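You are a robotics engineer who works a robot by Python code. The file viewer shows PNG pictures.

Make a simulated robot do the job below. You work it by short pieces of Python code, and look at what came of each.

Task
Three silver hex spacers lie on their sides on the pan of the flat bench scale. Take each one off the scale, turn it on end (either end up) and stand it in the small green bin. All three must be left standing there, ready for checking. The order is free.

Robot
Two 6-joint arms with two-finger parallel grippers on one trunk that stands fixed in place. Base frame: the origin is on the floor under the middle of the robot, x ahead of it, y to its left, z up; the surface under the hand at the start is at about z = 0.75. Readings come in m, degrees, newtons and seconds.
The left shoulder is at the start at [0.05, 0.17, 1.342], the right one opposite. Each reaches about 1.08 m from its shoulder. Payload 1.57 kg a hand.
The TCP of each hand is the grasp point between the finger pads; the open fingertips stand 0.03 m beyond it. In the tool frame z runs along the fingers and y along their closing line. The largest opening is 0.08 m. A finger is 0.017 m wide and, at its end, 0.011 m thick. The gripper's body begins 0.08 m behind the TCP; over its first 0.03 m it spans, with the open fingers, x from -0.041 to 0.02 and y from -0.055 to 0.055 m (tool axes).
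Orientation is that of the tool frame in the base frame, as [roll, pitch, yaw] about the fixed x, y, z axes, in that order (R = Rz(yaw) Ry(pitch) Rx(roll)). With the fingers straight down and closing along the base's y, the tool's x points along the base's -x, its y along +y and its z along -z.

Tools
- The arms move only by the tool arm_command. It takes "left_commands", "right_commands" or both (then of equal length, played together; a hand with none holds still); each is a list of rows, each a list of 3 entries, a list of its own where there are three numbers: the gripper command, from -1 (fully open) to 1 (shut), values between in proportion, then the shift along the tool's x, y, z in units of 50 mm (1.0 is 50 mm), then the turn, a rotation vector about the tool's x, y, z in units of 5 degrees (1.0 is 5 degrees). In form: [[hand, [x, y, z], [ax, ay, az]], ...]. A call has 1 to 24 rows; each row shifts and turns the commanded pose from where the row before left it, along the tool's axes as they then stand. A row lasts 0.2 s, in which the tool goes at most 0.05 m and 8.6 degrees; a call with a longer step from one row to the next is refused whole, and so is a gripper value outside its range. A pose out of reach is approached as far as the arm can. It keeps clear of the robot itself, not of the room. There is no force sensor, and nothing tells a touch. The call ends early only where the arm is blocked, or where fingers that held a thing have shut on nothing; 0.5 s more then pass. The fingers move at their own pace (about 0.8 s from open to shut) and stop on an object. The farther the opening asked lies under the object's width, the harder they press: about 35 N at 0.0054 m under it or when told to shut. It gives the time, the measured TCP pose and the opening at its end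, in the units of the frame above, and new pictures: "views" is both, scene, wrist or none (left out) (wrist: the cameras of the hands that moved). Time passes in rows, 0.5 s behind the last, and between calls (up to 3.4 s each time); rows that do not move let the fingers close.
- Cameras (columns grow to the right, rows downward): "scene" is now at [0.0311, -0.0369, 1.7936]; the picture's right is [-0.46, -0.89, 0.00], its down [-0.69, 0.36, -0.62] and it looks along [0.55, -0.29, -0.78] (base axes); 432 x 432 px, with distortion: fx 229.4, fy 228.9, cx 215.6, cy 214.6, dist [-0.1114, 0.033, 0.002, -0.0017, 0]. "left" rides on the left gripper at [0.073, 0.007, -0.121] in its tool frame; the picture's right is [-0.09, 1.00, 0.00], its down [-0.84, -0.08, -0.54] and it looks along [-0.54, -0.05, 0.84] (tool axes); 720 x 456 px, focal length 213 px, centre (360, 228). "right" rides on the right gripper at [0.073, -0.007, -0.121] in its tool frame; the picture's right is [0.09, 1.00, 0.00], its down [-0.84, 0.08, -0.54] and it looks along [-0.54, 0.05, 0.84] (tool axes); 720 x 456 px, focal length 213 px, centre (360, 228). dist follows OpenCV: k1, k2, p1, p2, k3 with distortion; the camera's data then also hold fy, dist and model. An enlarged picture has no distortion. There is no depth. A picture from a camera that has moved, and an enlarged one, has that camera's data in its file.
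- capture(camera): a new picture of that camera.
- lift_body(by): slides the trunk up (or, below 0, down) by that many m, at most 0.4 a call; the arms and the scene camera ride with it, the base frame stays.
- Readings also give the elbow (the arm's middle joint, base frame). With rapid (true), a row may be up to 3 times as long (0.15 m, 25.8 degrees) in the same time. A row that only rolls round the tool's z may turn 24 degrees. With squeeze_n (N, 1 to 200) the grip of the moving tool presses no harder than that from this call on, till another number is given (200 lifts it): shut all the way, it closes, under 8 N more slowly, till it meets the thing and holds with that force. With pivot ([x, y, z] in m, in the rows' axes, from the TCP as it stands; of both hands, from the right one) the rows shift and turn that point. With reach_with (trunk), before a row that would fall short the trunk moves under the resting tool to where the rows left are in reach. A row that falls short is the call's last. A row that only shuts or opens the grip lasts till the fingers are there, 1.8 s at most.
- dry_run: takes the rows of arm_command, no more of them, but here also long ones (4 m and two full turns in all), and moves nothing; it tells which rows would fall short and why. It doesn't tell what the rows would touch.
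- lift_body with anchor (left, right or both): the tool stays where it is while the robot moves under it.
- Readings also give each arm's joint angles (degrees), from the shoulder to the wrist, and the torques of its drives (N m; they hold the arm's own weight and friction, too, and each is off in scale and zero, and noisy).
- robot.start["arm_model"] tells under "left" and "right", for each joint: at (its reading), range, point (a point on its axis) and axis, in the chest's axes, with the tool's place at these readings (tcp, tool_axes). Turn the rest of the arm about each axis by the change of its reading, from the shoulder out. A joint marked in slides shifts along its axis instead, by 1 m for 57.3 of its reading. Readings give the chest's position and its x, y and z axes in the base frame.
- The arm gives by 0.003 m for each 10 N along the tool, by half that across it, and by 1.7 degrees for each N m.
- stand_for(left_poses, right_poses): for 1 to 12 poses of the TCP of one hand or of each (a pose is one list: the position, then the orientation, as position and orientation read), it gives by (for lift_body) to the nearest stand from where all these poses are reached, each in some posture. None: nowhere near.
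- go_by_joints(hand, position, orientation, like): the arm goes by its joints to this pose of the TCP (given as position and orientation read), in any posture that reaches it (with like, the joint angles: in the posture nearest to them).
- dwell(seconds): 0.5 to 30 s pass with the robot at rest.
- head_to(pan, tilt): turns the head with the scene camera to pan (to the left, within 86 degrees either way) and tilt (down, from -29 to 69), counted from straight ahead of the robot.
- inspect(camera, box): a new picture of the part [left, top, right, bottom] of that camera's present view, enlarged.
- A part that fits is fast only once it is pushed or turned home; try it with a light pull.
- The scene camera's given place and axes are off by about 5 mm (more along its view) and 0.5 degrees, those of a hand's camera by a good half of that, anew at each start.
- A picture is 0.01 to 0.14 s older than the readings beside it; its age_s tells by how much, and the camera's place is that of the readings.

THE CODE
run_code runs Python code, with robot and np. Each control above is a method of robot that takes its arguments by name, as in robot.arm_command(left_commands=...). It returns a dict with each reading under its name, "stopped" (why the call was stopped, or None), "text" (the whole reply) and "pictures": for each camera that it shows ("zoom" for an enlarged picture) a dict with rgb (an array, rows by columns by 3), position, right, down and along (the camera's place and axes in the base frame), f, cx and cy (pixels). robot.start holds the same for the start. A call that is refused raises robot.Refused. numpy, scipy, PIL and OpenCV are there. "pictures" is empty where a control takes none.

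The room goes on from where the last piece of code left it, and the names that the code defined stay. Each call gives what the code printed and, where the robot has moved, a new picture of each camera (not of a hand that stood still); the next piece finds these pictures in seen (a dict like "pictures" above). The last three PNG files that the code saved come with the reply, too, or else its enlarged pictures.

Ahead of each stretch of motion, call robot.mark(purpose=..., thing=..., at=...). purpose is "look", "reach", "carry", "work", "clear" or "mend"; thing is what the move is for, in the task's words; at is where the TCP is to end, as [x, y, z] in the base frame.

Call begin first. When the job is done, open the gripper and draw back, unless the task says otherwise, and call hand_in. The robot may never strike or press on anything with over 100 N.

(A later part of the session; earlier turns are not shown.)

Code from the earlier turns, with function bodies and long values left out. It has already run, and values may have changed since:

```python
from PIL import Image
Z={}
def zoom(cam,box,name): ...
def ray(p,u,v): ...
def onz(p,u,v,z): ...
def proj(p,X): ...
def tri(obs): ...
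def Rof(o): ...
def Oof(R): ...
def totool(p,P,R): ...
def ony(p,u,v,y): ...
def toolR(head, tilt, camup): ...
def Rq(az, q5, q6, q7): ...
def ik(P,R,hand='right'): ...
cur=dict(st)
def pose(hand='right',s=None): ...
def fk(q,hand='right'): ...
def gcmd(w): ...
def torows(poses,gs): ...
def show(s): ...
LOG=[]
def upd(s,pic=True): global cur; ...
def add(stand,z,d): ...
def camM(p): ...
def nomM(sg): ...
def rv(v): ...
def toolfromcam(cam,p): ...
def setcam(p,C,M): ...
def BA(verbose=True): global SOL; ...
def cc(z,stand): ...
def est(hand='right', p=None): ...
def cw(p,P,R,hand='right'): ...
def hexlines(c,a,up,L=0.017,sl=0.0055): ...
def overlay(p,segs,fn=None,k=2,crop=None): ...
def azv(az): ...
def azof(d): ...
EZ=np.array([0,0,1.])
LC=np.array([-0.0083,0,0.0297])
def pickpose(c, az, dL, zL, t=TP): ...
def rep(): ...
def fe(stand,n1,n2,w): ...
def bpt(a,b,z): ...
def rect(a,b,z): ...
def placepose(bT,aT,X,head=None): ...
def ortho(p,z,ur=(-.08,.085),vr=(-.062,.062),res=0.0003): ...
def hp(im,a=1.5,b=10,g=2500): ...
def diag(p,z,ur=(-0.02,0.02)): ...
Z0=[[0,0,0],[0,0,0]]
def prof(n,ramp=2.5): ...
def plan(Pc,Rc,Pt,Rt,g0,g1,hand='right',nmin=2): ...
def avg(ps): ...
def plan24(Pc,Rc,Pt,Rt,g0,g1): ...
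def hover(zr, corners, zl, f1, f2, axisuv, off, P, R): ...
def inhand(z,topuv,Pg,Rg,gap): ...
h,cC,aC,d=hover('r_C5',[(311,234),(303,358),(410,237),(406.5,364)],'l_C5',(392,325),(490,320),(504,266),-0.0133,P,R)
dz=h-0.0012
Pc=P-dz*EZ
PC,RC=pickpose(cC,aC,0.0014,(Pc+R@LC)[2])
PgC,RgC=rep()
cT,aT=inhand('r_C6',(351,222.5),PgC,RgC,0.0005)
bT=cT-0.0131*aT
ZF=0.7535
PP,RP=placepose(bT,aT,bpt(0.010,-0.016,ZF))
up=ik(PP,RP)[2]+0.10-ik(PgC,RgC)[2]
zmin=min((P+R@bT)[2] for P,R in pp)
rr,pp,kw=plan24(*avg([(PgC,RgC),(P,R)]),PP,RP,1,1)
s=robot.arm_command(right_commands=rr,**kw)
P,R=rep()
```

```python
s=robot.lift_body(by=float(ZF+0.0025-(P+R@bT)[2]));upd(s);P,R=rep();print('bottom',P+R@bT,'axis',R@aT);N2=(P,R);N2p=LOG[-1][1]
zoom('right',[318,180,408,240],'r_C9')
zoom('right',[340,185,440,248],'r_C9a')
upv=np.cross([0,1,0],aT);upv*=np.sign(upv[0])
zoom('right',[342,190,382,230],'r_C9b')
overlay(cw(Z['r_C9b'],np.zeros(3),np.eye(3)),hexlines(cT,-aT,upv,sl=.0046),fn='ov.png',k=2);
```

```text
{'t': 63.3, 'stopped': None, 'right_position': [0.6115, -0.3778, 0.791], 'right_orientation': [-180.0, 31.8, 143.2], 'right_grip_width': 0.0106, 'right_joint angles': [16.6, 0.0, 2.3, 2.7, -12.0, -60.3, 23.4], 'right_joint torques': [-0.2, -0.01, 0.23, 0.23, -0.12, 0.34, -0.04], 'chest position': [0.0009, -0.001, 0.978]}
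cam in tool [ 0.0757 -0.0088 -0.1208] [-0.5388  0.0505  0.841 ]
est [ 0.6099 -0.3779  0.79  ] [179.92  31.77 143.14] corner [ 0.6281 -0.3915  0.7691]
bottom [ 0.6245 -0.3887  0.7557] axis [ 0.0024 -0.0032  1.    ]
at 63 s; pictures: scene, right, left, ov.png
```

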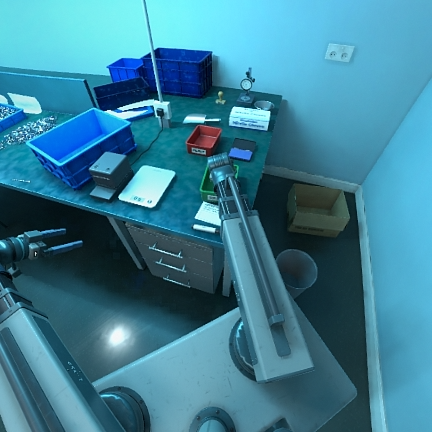

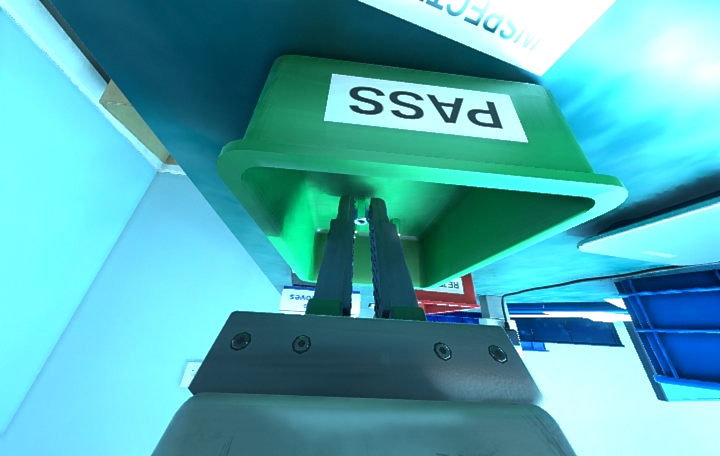

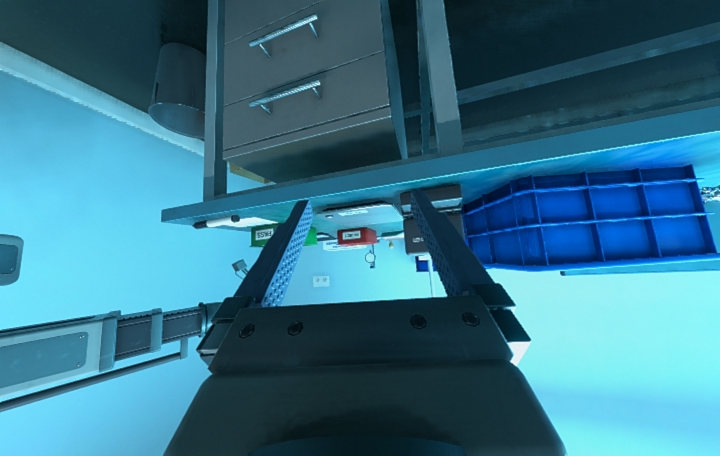

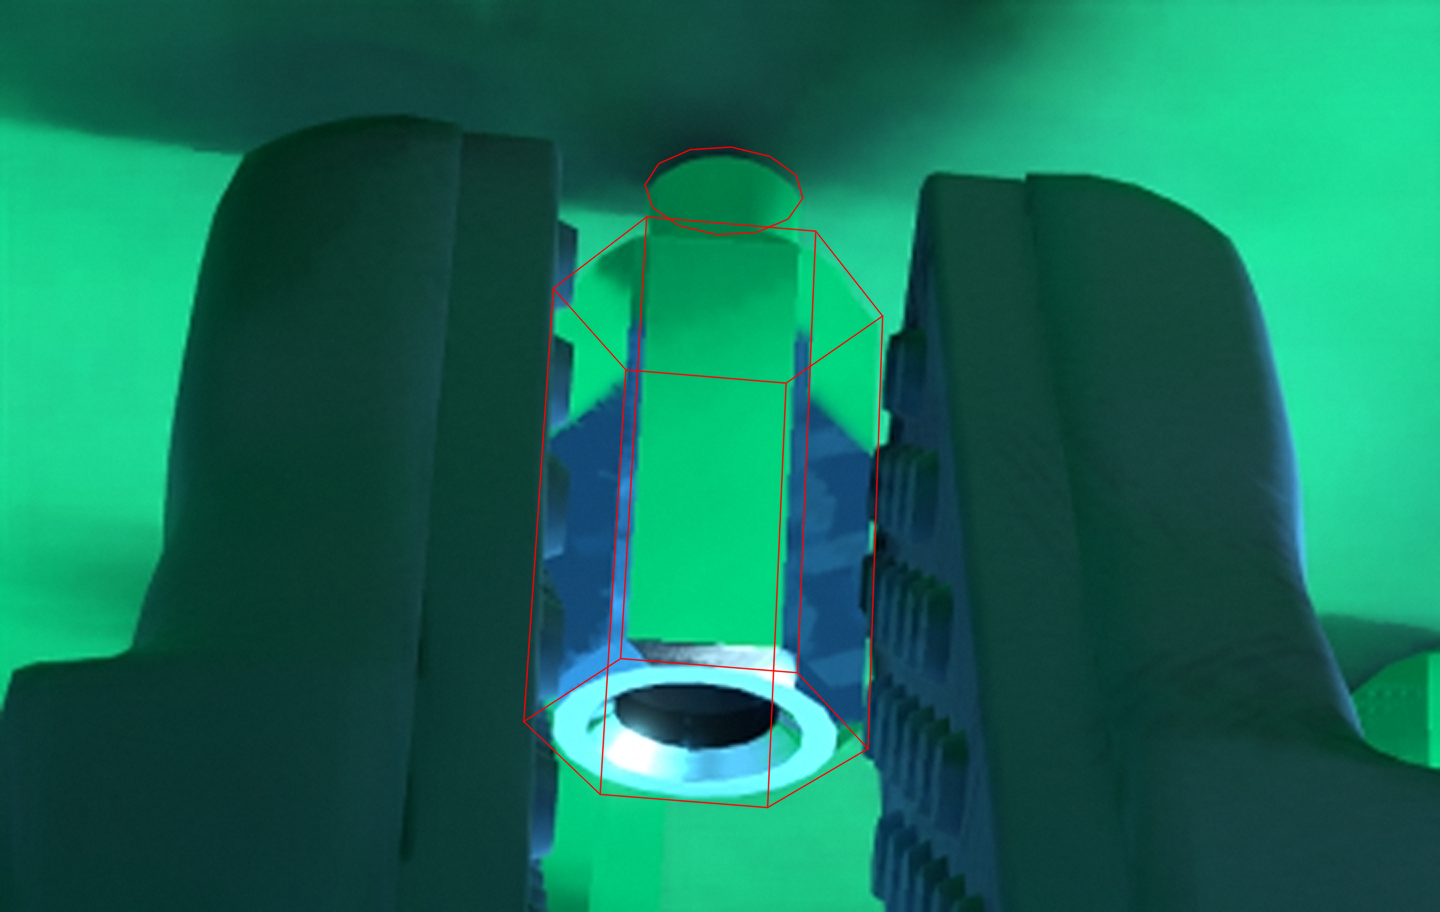

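```python
zoom('right',[320,65,540,180],'r_lab0')
s=robot.lift_body(by=-0.0021);upd(s);P,R=rep();print('bottom',P+R@bT,'axis',R@aT);N3=(P,R);N3p=LOG[-1][1]
zoom('right',[320,65,540,180],'r_lab1')
zoom('right',[318,180,408,240],'r_C10')
zoom('right',[342,190,382,230],'r_C10b')
def bright(im): return (255*(im/255.)**0.6).astype(np.uint8)
Image.fromarray(bright(np.vstack([np.hstack([Z['r_C9']['rgb'],Z['r_C10']['rgb']]),np.hstack([Z['r_C9b']['rgb'],Z['r_C10b']['rgb']])]))).save('cmp.png')
Image.fromarray(np.hstack([Z['r_lab0']['rgb'],Z['r_lab1']['rgb']])).save('cmp2.png')
```

```text
{'t': 64.0, 'stopped': None, 'right_position': [0.6121, -0.3806, 0.7887], 'right_orientation': [179.9, 32.0, 143.1], 'right_grip_width': 0.0106, 'right_joint angles': [16.6, 0.0, 2.3, 2.7, -12.1, -60.1, 23.4], 'right_joint torques': [-0.85, 0.01, -1.14, -1.01, 0.06, -0.04, 0.04], 'chest position': [0.0014, 0.0004, 0.9759]}
cam in tool [ 0.0759 -0.0071 -0.1212] [-0.5392  0.0491  0.8408]
est [ 0.6109 -0.3799  0.7878] [179.94  31.99 143.11] corner [ 0.6291 -0.3936  0.7671]
bottom [ 0.6255 -0.3909  0.7536] axis [-0.0004 -0.0007  1.    ]
at 64 s; pictures: scene, cmp.png, cmp2.png
```

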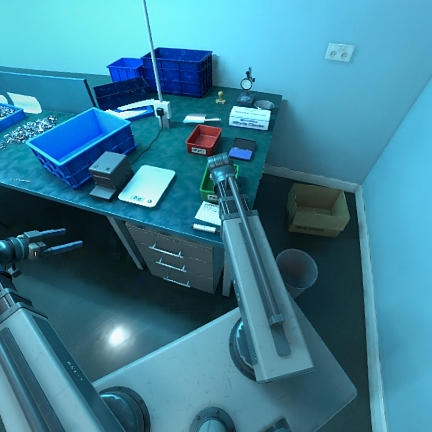

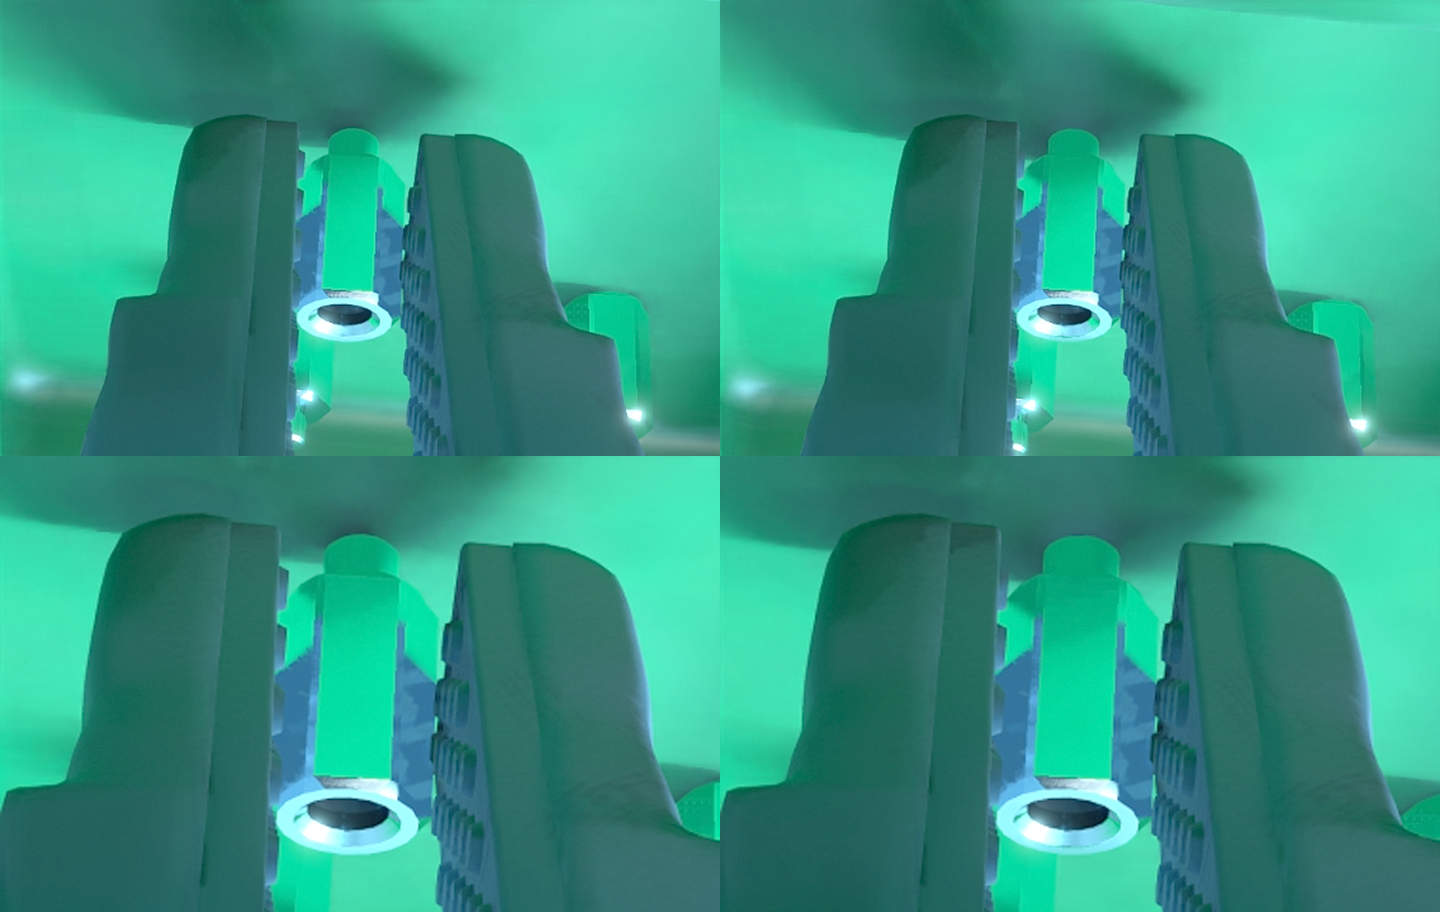

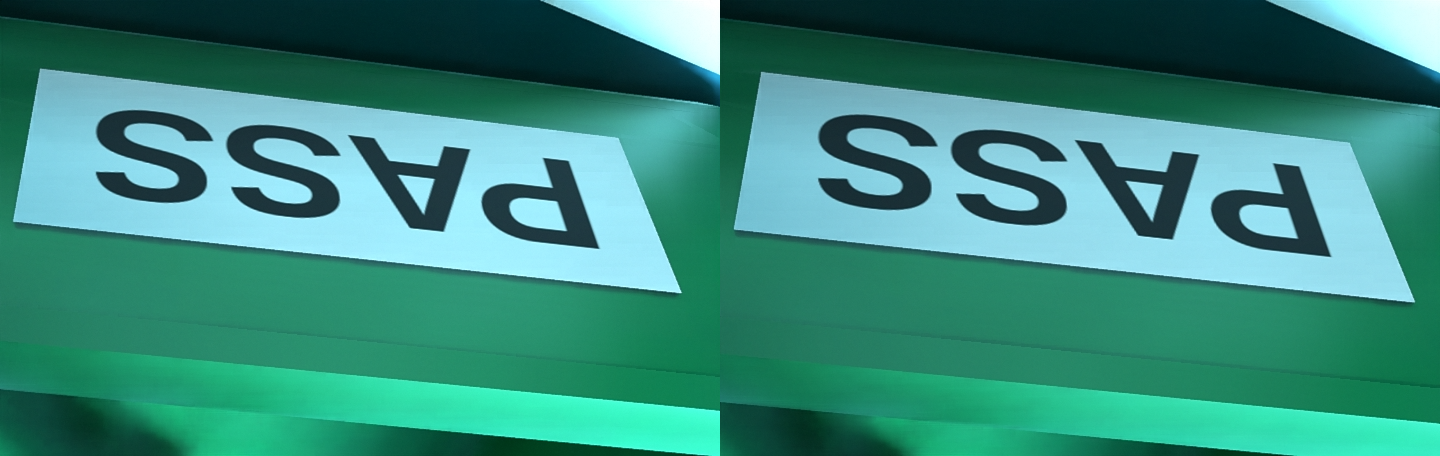

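```python
robot.mark(purpose='clear',thing='third silver hex spacer standing in the green bin',at=(P+0.16*EZ).tolist())
s=robot.arm_command(right_commands=[[gcmd(0.018)]+Z0,[gcmd(0.026)]+Z0]);upd(s);P,R=rep();N4=(P,R)
zoom('right',[318,180,408,240],'r_C11')
```

```text
{'t': 65.0, 'stopped': None, 'right_position': [0.6106, -0.3775, 0.7885], 'right_orientation': [-179.9, 32.0, 143.1], 'right_grip_width': 0.0257, 'right_joint angles': [16.5, 0.0, 2.3, 2.7, -12.3, -60.3, 23.6], 'right_joint torques': [-0.11, -0.01, -0.16, 0.07, -0.18, 0.4, -0.01], 'chest position': [0.0016, 0.0003, 0.9758]}
cam in tool [ 0.0736 -0.0082 -0.1222] [-0.5385  0.0522  0.8411]
est [ 0.6097 -0.3775  0.7886] [-179.89   31.97  143.17] corner [ 0.6279 -0.3912  0.7678]
at 65 s; pictures: scene, right, 204_zoom.png
```

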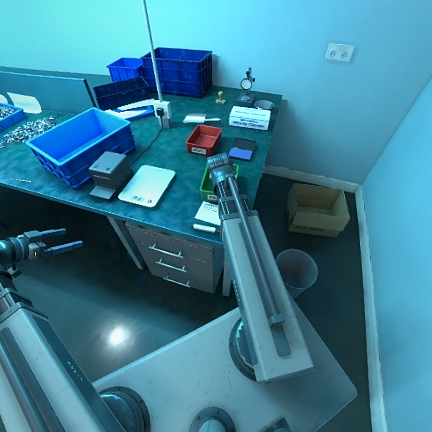

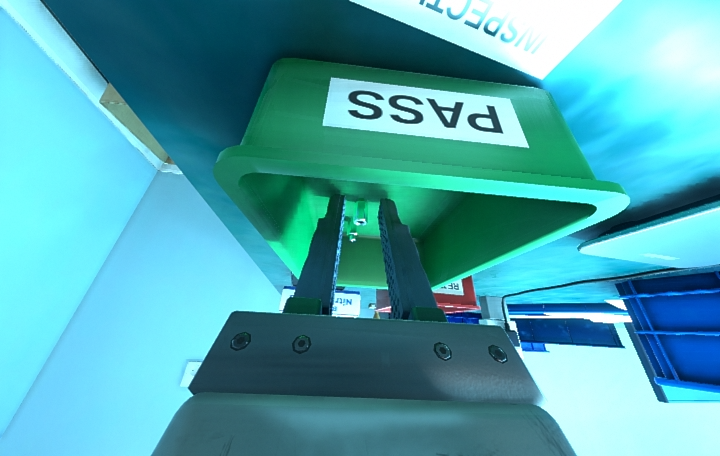

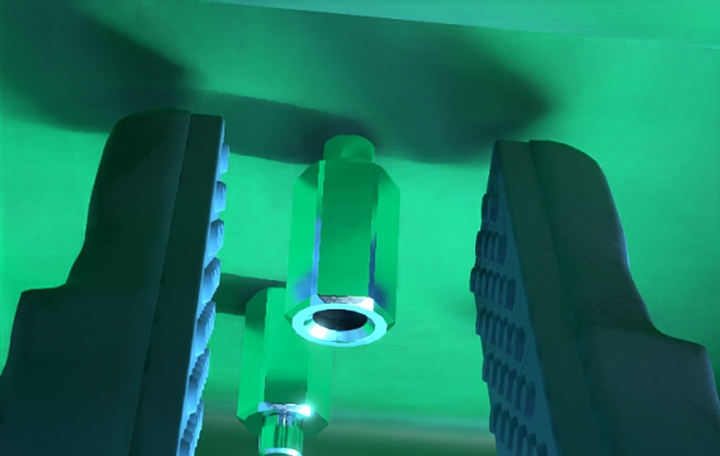

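```python
Pend=P+0.20*EZ-0.05*azv(-16.6)
robot.mark(purpose='clear',thing='three silver hex spacers standing in the green bin',at=Pend.tolist())
s=robot.lift_body(by=0.20);upd(s);P,R=rep()
rr,_=plan(P,R,Pend,R,gcmd(0.03),-1,nmin=4)
s=robot.arm_command(right_commands=rr,squeeze_n=200);upd(s);P,R=rep()
p=cw(LOG[-1][1],P,R);u,v=proj(p,bpt(0.03,0,0.765));box=[int(u-35),int(v-25),int(u+35),int(v+25)]
zoom('right',box,'end0')
robot.dwell(seconds=3)
zoom('right',box,'end1')
zoom('scene',[95,145,255,285],'end2');
```

```text
{'t': 67.8, 'stopped': None, 'right_position': [0.6108, -0.3789, 0.9881], 'right_orientation': [-180.0, 32.0, 143.2], 'right_grip_width': 0.0257, 'right_joint angles': [16.6, 0.0, 2.3, 2.7, -12.2, -60.2, 23.5], 'right_joint torques': [-0.46, 0.0, -0.51, -0.23, -0.28, 0.45, 0.04], 'chest position': [0.0002, 0.0008, 1.1752]}
cam in tool [ 0.0741 -0.0078 -0.1197] [-0.5385  0.0483  0.8412]
est [ 0.6102 -0.3793  0.987 ] [-179.96   31.97  143.17] corner [ 0.6284 -0.3929  0.9662]
{'t': 69.1, 'stopped': None, 'right_position': [0.5636, -0.3638, 0.9886], 'right_orientation': [179.8, 31.9, 143.2], 'right_grip_width': 0.08, 'right_joint angles': [16.5, 0.0, 0.8, 1.3, -12.0, -60.2, 23.6], 'right_joint torques': [0.54, 0.0, -0.11, -0.31, -0.16, 0.4, -0.04], 'chest position': [0.0024, -0.0006, 1.1762]}
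cam in tool [ 0.075  -0.0068 -0.1224] [-0.539   0.0475  0.841 ]
est [ 0.5624 -0.3632  0.9885] [179.8   31.88 143.12] corner [ 0.5807 -0.3767  0.9676]
at 72 s; pictures: scene, right, left, 212_zoom.png, 214_zoom.png, 215_zoom.png
```

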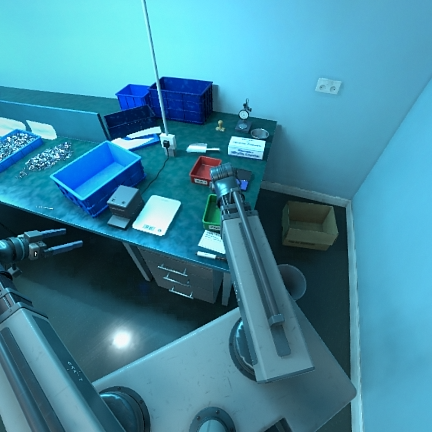

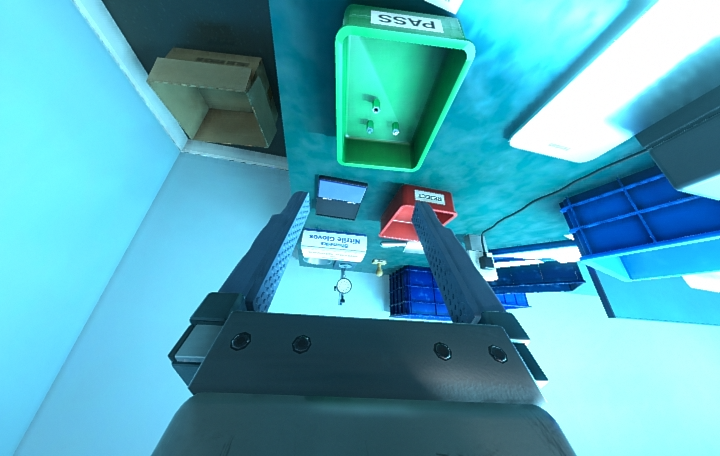

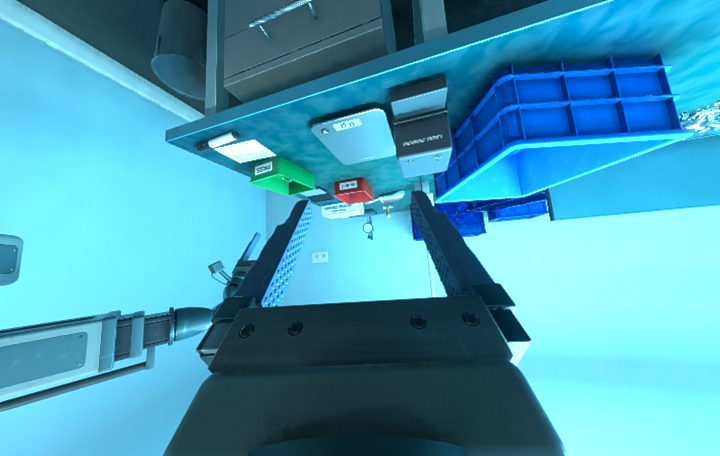

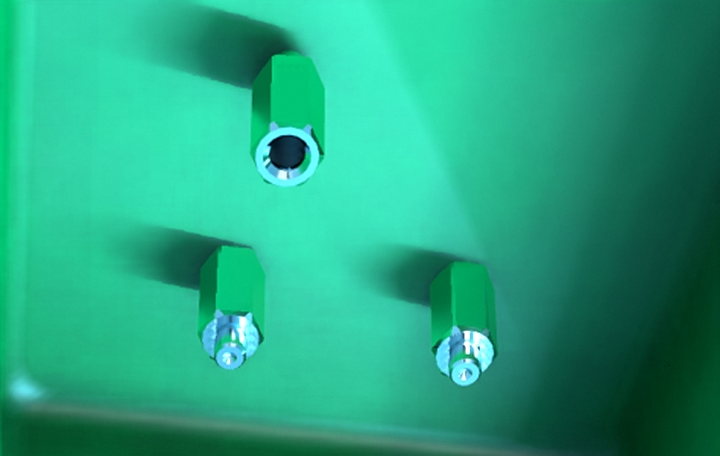

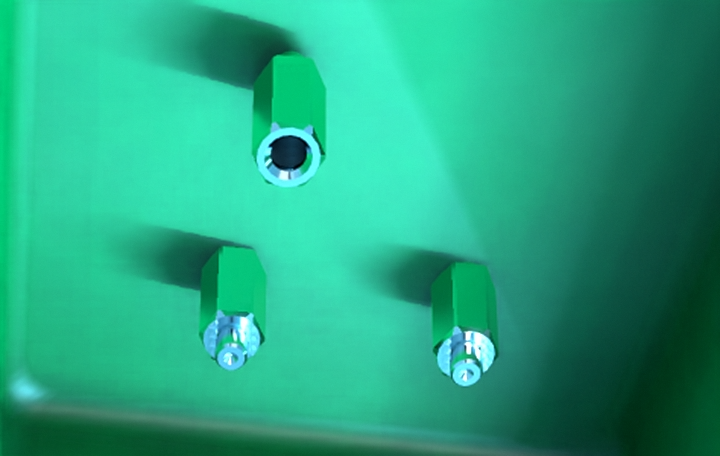

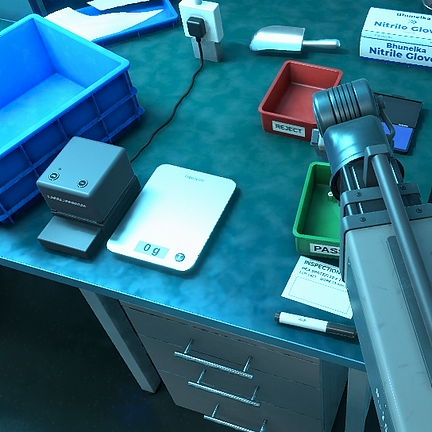

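Request:
hand_in()

```text
Handed in.
```

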